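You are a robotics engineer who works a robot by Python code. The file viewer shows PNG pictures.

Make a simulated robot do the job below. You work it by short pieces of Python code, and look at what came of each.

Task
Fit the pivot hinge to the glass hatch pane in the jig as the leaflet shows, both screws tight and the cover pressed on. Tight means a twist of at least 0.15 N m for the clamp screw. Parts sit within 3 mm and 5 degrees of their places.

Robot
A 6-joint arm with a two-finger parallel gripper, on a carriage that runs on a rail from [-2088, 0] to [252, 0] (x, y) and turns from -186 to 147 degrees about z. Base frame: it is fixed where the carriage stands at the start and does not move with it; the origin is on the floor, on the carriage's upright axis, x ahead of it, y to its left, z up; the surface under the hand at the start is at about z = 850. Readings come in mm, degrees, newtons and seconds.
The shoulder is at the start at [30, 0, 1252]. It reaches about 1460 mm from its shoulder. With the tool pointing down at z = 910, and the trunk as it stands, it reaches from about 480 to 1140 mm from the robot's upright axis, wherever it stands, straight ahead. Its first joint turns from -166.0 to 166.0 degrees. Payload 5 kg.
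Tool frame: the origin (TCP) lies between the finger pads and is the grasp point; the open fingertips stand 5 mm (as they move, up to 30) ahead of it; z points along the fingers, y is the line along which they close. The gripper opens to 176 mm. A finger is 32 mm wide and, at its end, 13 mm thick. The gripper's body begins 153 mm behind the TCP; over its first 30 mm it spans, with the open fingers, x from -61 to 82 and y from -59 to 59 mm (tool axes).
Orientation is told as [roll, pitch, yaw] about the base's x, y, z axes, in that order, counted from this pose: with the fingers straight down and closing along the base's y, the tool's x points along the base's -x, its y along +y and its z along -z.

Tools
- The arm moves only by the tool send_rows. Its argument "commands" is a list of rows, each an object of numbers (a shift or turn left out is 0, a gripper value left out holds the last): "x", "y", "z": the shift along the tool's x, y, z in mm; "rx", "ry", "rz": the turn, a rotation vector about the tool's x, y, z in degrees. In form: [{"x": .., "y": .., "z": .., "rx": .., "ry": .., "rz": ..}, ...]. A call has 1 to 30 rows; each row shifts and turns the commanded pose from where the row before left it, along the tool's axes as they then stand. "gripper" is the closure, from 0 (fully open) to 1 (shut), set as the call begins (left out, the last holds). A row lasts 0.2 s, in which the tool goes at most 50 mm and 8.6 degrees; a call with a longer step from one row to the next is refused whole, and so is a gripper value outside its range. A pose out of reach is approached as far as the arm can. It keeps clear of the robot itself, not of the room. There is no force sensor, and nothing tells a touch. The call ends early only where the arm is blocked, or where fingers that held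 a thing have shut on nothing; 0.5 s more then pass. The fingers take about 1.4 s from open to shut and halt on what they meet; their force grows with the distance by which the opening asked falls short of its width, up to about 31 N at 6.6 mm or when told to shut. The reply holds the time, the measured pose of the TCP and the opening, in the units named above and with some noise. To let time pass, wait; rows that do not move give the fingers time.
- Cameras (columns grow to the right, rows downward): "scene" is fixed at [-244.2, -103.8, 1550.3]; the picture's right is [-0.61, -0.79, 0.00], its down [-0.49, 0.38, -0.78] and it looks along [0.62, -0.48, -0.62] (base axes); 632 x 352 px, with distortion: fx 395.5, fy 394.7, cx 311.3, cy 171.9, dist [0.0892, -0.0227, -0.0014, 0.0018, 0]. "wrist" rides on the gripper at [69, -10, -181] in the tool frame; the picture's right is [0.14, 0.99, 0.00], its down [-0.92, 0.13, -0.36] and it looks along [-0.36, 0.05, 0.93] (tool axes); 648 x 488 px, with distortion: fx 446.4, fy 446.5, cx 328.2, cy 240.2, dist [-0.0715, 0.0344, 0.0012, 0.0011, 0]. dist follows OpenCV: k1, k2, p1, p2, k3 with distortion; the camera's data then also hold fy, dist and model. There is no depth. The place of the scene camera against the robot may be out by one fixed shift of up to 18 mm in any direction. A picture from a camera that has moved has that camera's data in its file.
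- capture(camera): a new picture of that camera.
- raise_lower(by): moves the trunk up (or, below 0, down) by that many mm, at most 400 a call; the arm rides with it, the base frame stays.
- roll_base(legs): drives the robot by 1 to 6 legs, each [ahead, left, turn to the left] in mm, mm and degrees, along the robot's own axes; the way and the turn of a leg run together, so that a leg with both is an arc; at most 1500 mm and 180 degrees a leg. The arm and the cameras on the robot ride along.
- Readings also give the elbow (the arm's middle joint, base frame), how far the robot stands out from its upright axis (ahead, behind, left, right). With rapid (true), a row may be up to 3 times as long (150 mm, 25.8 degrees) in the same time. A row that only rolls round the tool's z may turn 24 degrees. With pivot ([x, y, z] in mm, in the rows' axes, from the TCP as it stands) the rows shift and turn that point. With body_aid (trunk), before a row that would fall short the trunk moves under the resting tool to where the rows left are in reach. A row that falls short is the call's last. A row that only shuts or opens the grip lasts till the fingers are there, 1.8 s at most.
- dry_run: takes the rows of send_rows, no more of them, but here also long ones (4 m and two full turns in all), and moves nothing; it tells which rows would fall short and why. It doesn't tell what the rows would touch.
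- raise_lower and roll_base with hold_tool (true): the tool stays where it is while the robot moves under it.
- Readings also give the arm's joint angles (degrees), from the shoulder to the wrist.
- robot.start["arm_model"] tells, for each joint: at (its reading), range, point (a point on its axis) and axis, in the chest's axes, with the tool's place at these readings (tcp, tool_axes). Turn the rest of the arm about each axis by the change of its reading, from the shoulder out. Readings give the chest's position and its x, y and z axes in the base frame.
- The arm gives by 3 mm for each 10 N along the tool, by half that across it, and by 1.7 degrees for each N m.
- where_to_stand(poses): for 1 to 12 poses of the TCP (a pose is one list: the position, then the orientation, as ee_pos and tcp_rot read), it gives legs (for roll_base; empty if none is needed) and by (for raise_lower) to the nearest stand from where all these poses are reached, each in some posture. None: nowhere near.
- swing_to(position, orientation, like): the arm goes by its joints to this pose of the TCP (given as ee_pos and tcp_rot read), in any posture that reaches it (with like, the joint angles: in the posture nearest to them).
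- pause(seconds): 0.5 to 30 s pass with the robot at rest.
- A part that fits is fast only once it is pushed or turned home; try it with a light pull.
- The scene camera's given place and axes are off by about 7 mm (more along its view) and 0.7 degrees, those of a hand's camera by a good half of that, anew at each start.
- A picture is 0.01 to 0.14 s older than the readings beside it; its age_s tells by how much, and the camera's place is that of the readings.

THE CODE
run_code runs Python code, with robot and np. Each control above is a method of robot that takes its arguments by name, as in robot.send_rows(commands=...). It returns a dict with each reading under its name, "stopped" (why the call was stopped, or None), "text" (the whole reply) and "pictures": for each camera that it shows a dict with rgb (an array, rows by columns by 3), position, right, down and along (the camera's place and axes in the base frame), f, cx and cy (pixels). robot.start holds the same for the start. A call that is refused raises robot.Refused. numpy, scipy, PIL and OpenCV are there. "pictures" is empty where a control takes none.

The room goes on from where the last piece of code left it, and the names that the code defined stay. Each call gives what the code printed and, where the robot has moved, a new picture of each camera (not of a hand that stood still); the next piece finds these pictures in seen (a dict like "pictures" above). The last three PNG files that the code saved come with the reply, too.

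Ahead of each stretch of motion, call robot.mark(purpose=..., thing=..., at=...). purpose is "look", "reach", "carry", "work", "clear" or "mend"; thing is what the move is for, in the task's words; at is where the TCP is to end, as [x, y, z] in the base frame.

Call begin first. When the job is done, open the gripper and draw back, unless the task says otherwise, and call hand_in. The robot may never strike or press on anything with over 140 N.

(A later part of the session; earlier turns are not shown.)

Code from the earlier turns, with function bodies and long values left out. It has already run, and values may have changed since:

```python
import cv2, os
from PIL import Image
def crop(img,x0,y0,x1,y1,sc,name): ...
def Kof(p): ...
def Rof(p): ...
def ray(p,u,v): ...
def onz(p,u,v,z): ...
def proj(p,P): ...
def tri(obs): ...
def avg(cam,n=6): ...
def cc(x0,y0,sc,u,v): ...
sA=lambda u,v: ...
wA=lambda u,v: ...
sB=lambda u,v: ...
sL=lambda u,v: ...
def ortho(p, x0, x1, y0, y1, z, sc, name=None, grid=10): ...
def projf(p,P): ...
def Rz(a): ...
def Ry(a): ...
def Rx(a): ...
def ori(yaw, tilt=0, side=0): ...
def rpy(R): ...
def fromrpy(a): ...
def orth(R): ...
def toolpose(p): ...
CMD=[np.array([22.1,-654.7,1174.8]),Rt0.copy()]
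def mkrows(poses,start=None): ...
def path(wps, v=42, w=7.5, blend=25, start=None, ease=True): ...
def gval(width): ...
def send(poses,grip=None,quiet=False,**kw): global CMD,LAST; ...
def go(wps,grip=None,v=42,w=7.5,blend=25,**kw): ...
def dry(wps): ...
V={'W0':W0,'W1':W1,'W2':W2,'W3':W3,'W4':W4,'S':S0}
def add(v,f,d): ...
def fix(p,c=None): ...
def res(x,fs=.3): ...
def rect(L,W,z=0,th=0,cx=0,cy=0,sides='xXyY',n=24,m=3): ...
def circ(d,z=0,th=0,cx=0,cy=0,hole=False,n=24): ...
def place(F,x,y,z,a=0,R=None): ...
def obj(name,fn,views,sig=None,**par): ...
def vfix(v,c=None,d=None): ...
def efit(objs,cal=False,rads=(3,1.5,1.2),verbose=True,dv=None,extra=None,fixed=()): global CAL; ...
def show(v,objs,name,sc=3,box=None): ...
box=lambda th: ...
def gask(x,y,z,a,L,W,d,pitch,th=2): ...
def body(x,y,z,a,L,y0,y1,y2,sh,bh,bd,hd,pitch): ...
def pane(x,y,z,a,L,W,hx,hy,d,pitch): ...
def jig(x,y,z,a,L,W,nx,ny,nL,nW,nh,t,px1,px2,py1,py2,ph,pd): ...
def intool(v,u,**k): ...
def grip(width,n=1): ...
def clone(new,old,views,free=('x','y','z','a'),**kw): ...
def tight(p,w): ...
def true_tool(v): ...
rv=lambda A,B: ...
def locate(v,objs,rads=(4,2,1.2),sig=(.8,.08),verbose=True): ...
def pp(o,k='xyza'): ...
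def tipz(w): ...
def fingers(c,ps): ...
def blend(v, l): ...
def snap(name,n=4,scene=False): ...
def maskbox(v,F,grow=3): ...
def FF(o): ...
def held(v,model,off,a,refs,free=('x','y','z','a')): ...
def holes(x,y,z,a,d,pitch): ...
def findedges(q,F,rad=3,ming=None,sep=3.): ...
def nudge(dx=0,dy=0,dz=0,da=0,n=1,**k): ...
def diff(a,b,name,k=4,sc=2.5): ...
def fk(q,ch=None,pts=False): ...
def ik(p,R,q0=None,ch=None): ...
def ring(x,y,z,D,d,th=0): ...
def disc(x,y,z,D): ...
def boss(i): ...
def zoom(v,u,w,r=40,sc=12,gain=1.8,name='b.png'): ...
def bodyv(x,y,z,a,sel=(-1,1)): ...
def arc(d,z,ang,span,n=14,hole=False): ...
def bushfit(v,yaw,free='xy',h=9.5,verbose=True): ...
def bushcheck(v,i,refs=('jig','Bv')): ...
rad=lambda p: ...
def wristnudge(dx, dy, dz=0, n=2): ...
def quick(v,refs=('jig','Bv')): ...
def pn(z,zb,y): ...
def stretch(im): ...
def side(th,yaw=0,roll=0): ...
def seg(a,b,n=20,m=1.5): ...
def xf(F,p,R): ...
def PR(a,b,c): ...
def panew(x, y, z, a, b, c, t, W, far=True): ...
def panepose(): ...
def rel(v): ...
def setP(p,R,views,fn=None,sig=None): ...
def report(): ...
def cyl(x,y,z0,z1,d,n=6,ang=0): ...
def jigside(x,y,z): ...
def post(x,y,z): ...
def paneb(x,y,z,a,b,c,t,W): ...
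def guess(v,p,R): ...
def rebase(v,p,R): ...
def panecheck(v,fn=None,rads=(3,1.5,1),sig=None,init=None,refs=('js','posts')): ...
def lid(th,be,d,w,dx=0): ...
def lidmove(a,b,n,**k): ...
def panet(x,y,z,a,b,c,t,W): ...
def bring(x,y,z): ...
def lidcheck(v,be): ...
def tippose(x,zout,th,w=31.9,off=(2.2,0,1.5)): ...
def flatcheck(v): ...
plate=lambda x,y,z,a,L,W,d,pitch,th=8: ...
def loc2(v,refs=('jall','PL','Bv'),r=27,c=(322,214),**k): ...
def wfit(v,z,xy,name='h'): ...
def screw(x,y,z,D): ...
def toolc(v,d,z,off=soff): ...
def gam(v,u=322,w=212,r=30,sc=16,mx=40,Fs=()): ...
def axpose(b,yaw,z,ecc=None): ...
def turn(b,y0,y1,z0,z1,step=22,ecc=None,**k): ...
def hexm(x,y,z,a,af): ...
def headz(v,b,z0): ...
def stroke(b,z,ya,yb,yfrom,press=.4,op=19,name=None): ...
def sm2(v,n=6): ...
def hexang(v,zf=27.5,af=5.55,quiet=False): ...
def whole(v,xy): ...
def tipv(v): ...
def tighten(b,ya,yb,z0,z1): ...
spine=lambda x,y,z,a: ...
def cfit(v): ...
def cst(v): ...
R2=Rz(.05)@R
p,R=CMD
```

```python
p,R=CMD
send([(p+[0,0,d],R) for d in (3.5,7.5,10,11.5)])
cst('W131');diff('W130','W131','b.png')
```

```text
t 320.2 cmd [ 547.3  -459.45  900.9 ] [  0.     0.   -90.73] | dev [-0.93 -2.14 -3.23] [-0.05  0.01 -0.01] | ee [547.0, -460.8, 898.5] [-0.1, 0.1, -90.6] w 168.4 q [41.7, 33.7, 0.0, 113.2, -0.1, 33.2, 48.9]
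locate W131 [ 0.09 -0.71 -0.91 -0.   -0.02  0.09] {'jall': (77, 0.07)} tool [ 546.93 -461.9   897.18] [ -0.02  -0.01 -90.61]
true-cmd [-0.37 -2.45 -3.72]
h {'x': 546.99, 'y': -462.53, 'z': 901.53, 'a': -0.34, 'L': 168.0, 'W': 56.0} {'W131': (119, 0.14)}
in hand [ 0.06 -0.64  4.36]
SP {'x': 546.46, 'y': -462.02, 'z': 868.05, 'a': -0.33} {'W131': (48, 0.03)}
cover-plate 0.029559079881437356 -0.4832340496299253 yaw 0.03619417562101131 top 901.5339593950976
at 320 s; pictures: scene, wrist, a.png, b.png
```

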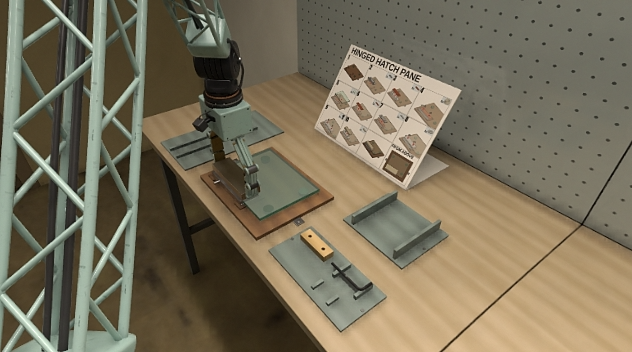

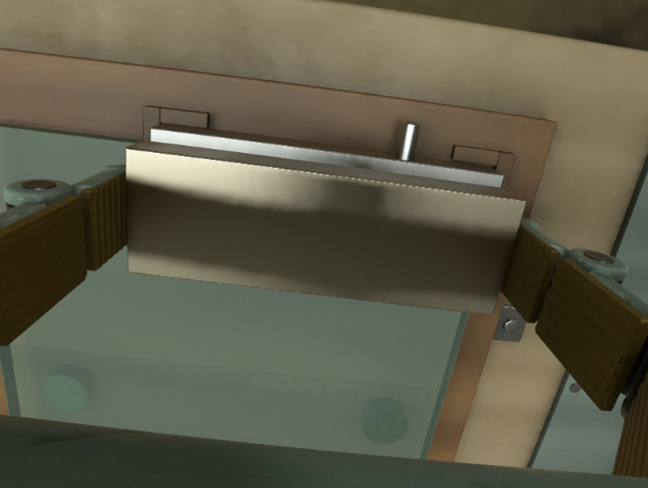

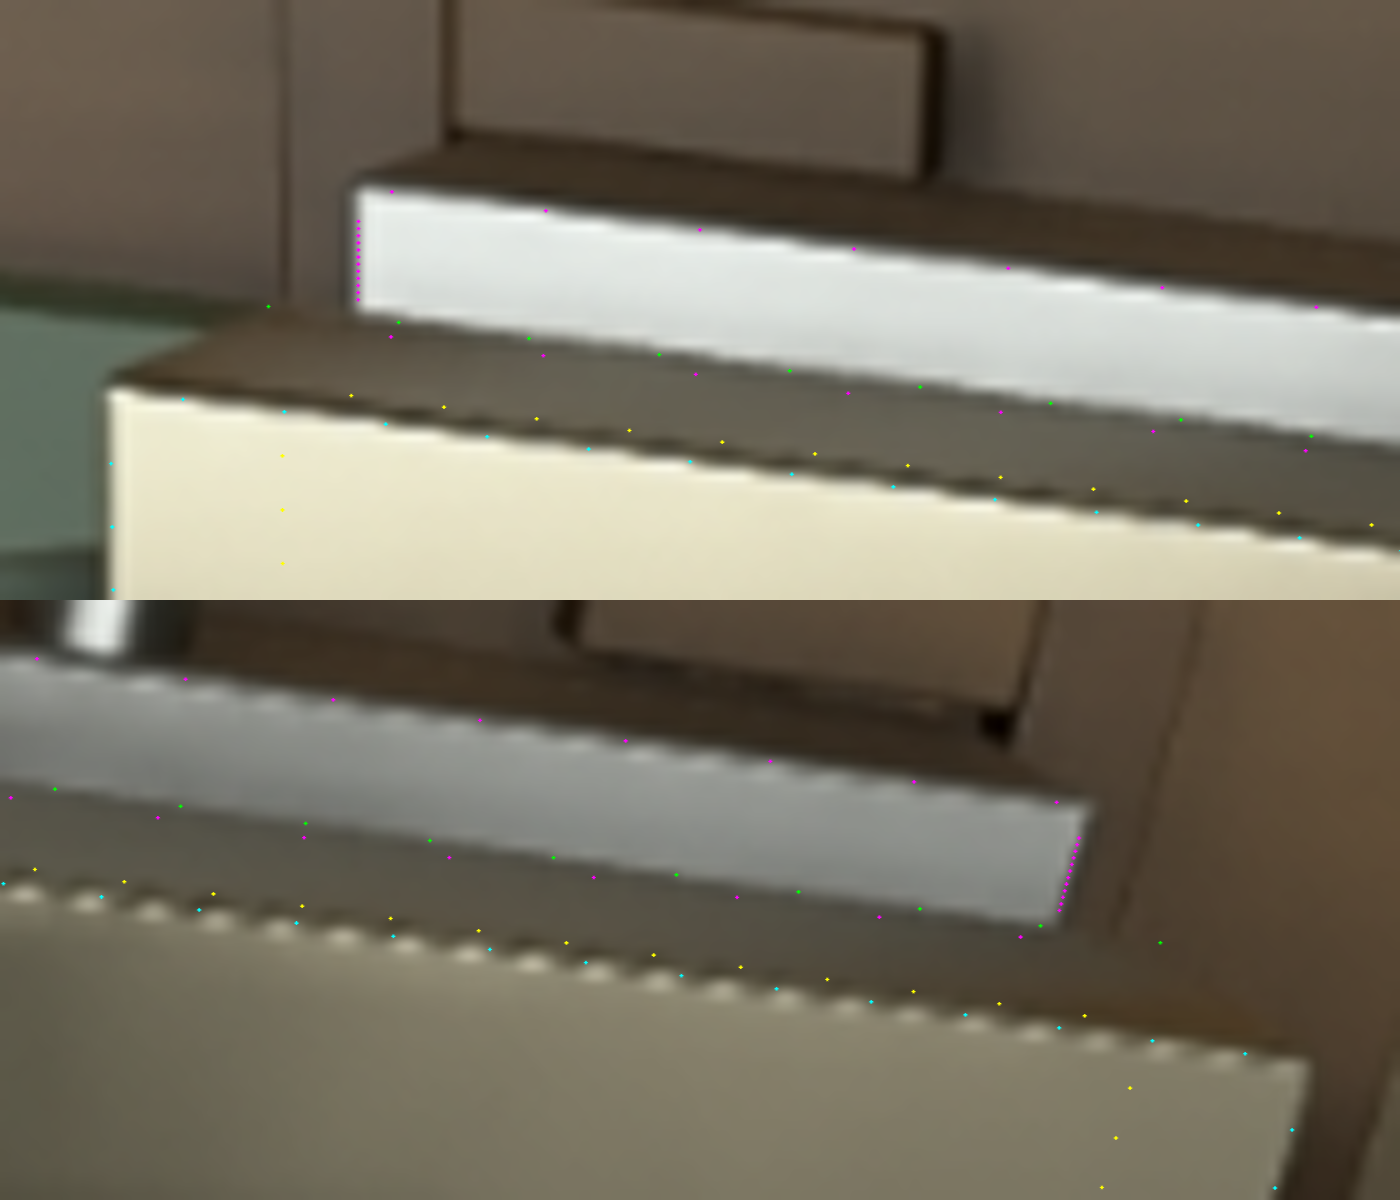

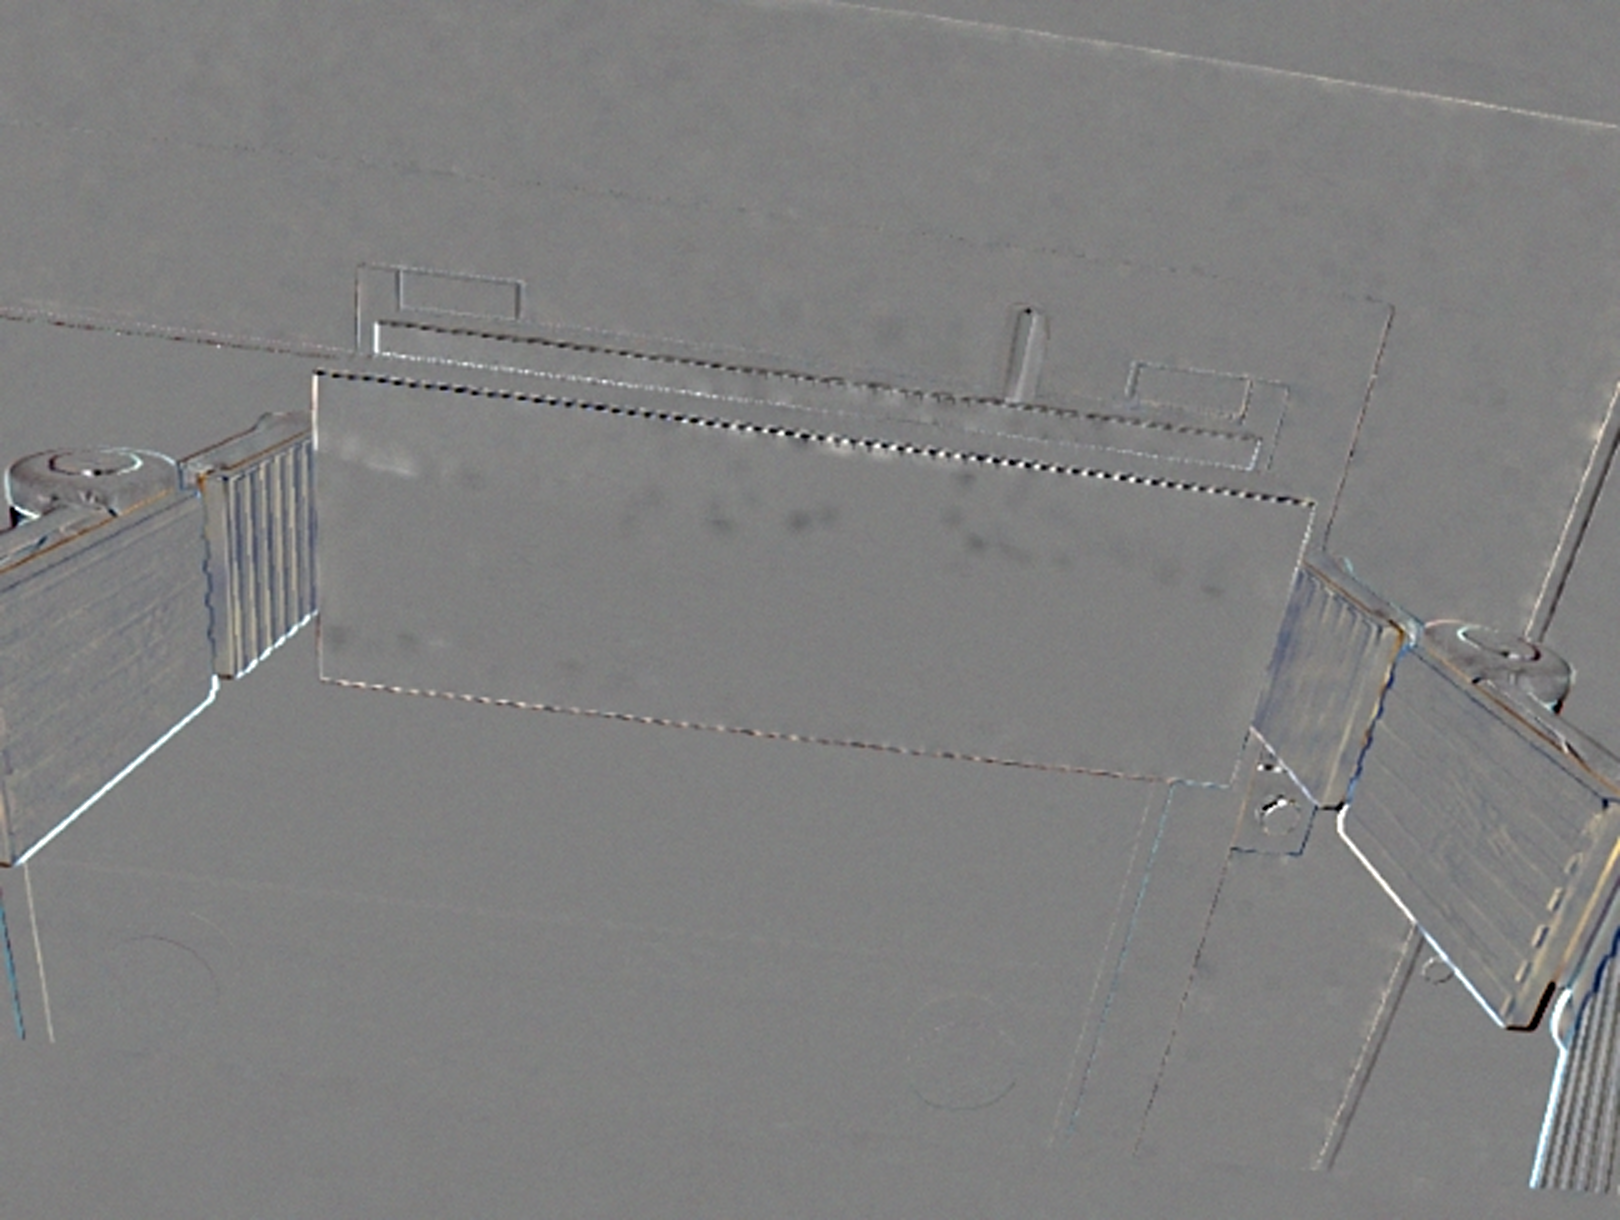

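```python
robot.mark(purpose='clear',thing='cover',at=[505,-500,1030])
nudge(0,0,-2.4,n=1,quiet=True)
grip(176)
go([((547.3,-459.5,935),None),((505,-500,1030),ori(-90))],blend=20)
snap('W132',n=8,scene=True);locate('W132',['jall'])
clone('CV','cv',['W132'],x=547.2,y=-462,z=902.2,a=-.33);efit(['CV'])
obj('SP',spine,['W132'],sig=dict(z=0),x=546.6,y=-461.6,z=868.05,a=-.3);efit(['SP'])
obj('PN',lambda x,y,z,a:place([rect(249.4,189.4,0,0,sides='xXy',n=30),rect(80,189.4,0,0,-84,0,sides='Y',n=14)],x,y,z,a),['W132'],sig=dict(z=.4),x=503.8,y=-530.8,z=880.2,a=-.3);efit(['PN'])
show('W132',['jall','CV','SP','PN'],'a.png',2,(0,0,648,488))
Image.fromarray(np.vstack([cv2.resize(V[k]['rgb'][30:345,130:480],None,fx=2.6,fy=2.6,interpolation=cv2.INTER_CUBIC) for k in ['S','SW132']])).save('b.png')
```

```text
t 321.3 cmd [ 547.3  -459.45  898.5 ] [  0.     0.   -90.73] | dev [ 0.99 -2.68  0.92] [-0.17 -0.05  0.19] | ee [547.9, -460.9, 898.4] [-0.1, 0.0, -90.5] w 176.0 q [41.6, 33.6, 0.0, 113.1, -0.2, 33.2, 49.1]
t 322.9 cmd [ 505. -500. 1030.] [  0.   0. -90.] | dev [-0.84 -2.54 -1.01] [ 0.09  0.03 -0.03] | ee [505.8, -501.9, 1030.3] [0.1, 0.0, -90.0] w 176.0 q [46.6, 25.2, 0.0, 108.1, 0.2, 46.7, 43.3]
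locate W132 [ 0.28  0.37 -0.03 -0.01 -0.1  -0.02] {'jall': (195, 0.1)} tool [ 505.54 -501.89 1029.64] [  0.11   0.05 -90.05]
CV {'x': 547.35, 'y': -462.33, 'z': 900.8, 'a': -0.43, 'L': 168.0, 'W': 56.0} {'W132': (120, 0.12)}
SP {'x': 546.6, 'y': -461.84, 'z': 868.05, 'a': -0.34} {'W132': (66, 0.07)}
PN {'x': 504.65, 'y': -530.25, 'z': 880.67, 'a': -0.39} {'W132': (69, 0.12)}
at 323 s; pictures: scene, wrist, a.png, b.png
```

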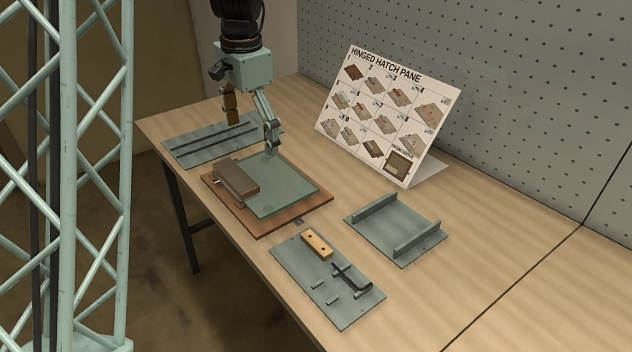

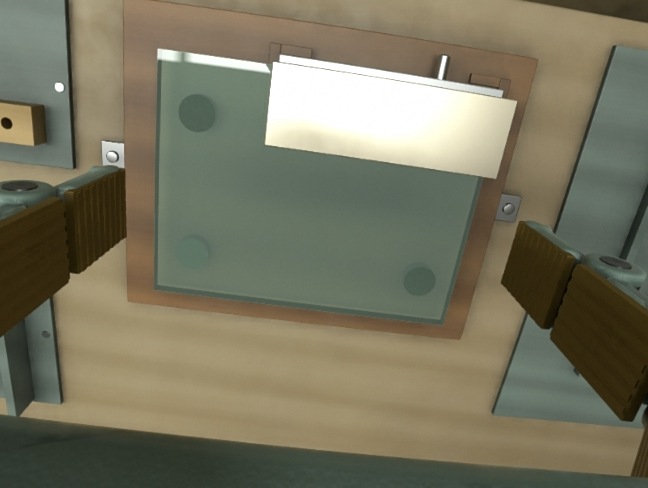

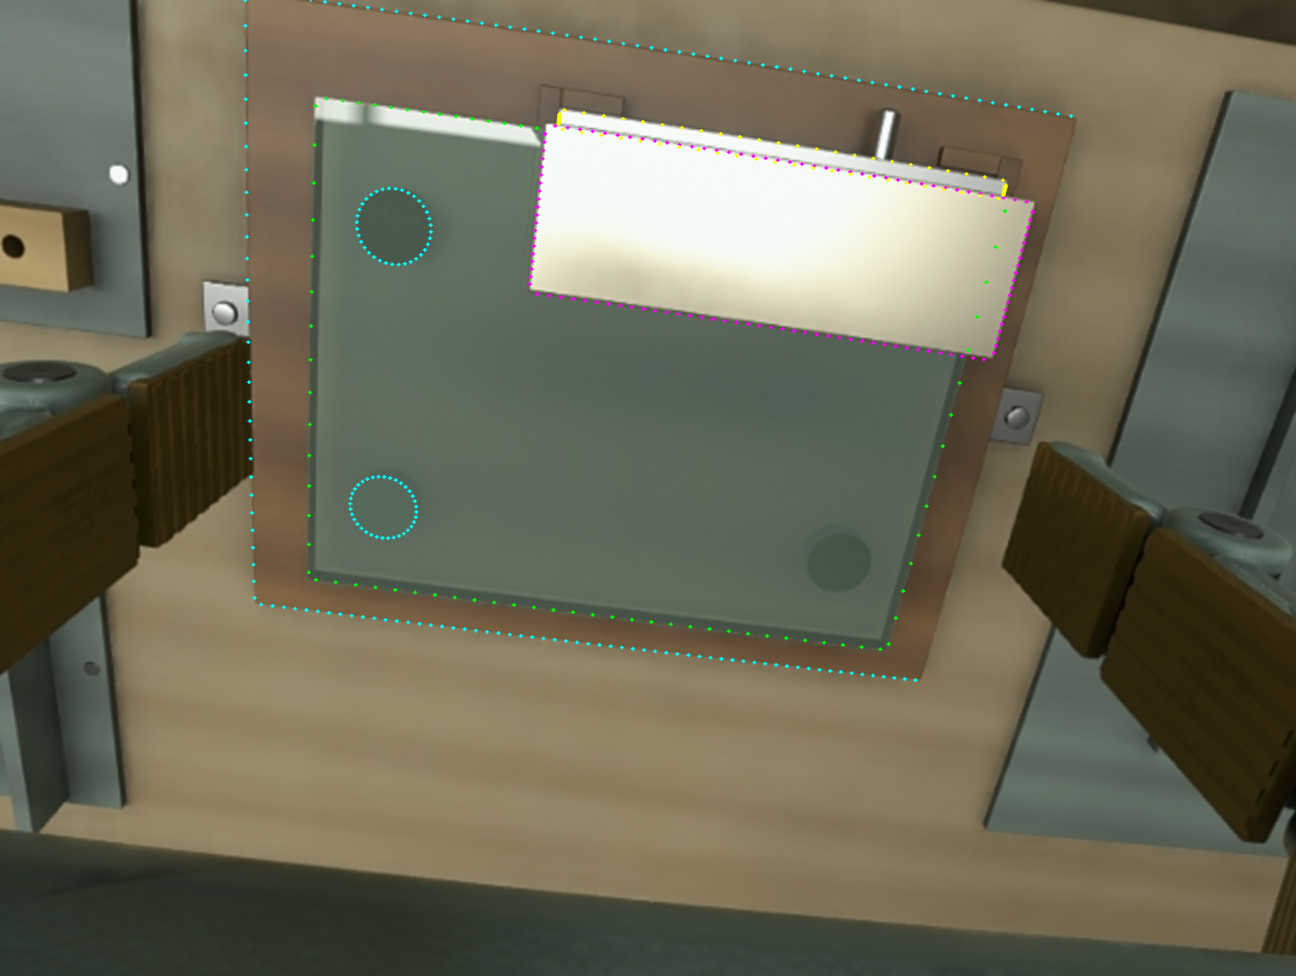

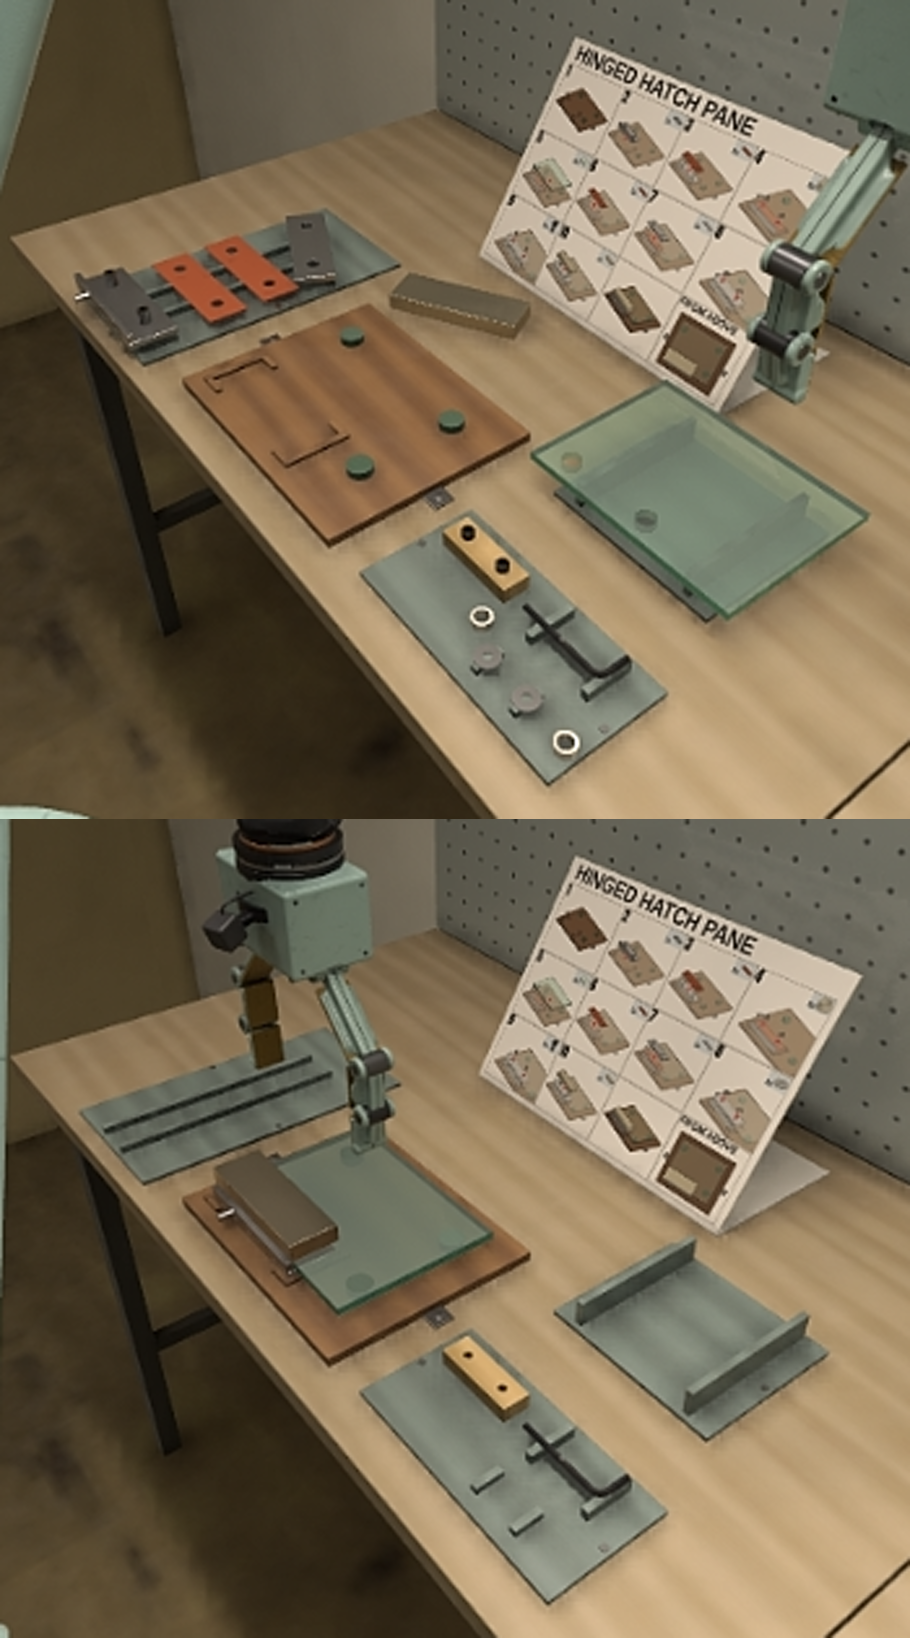

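Request:
hand_in()

```text
Handed in.
```

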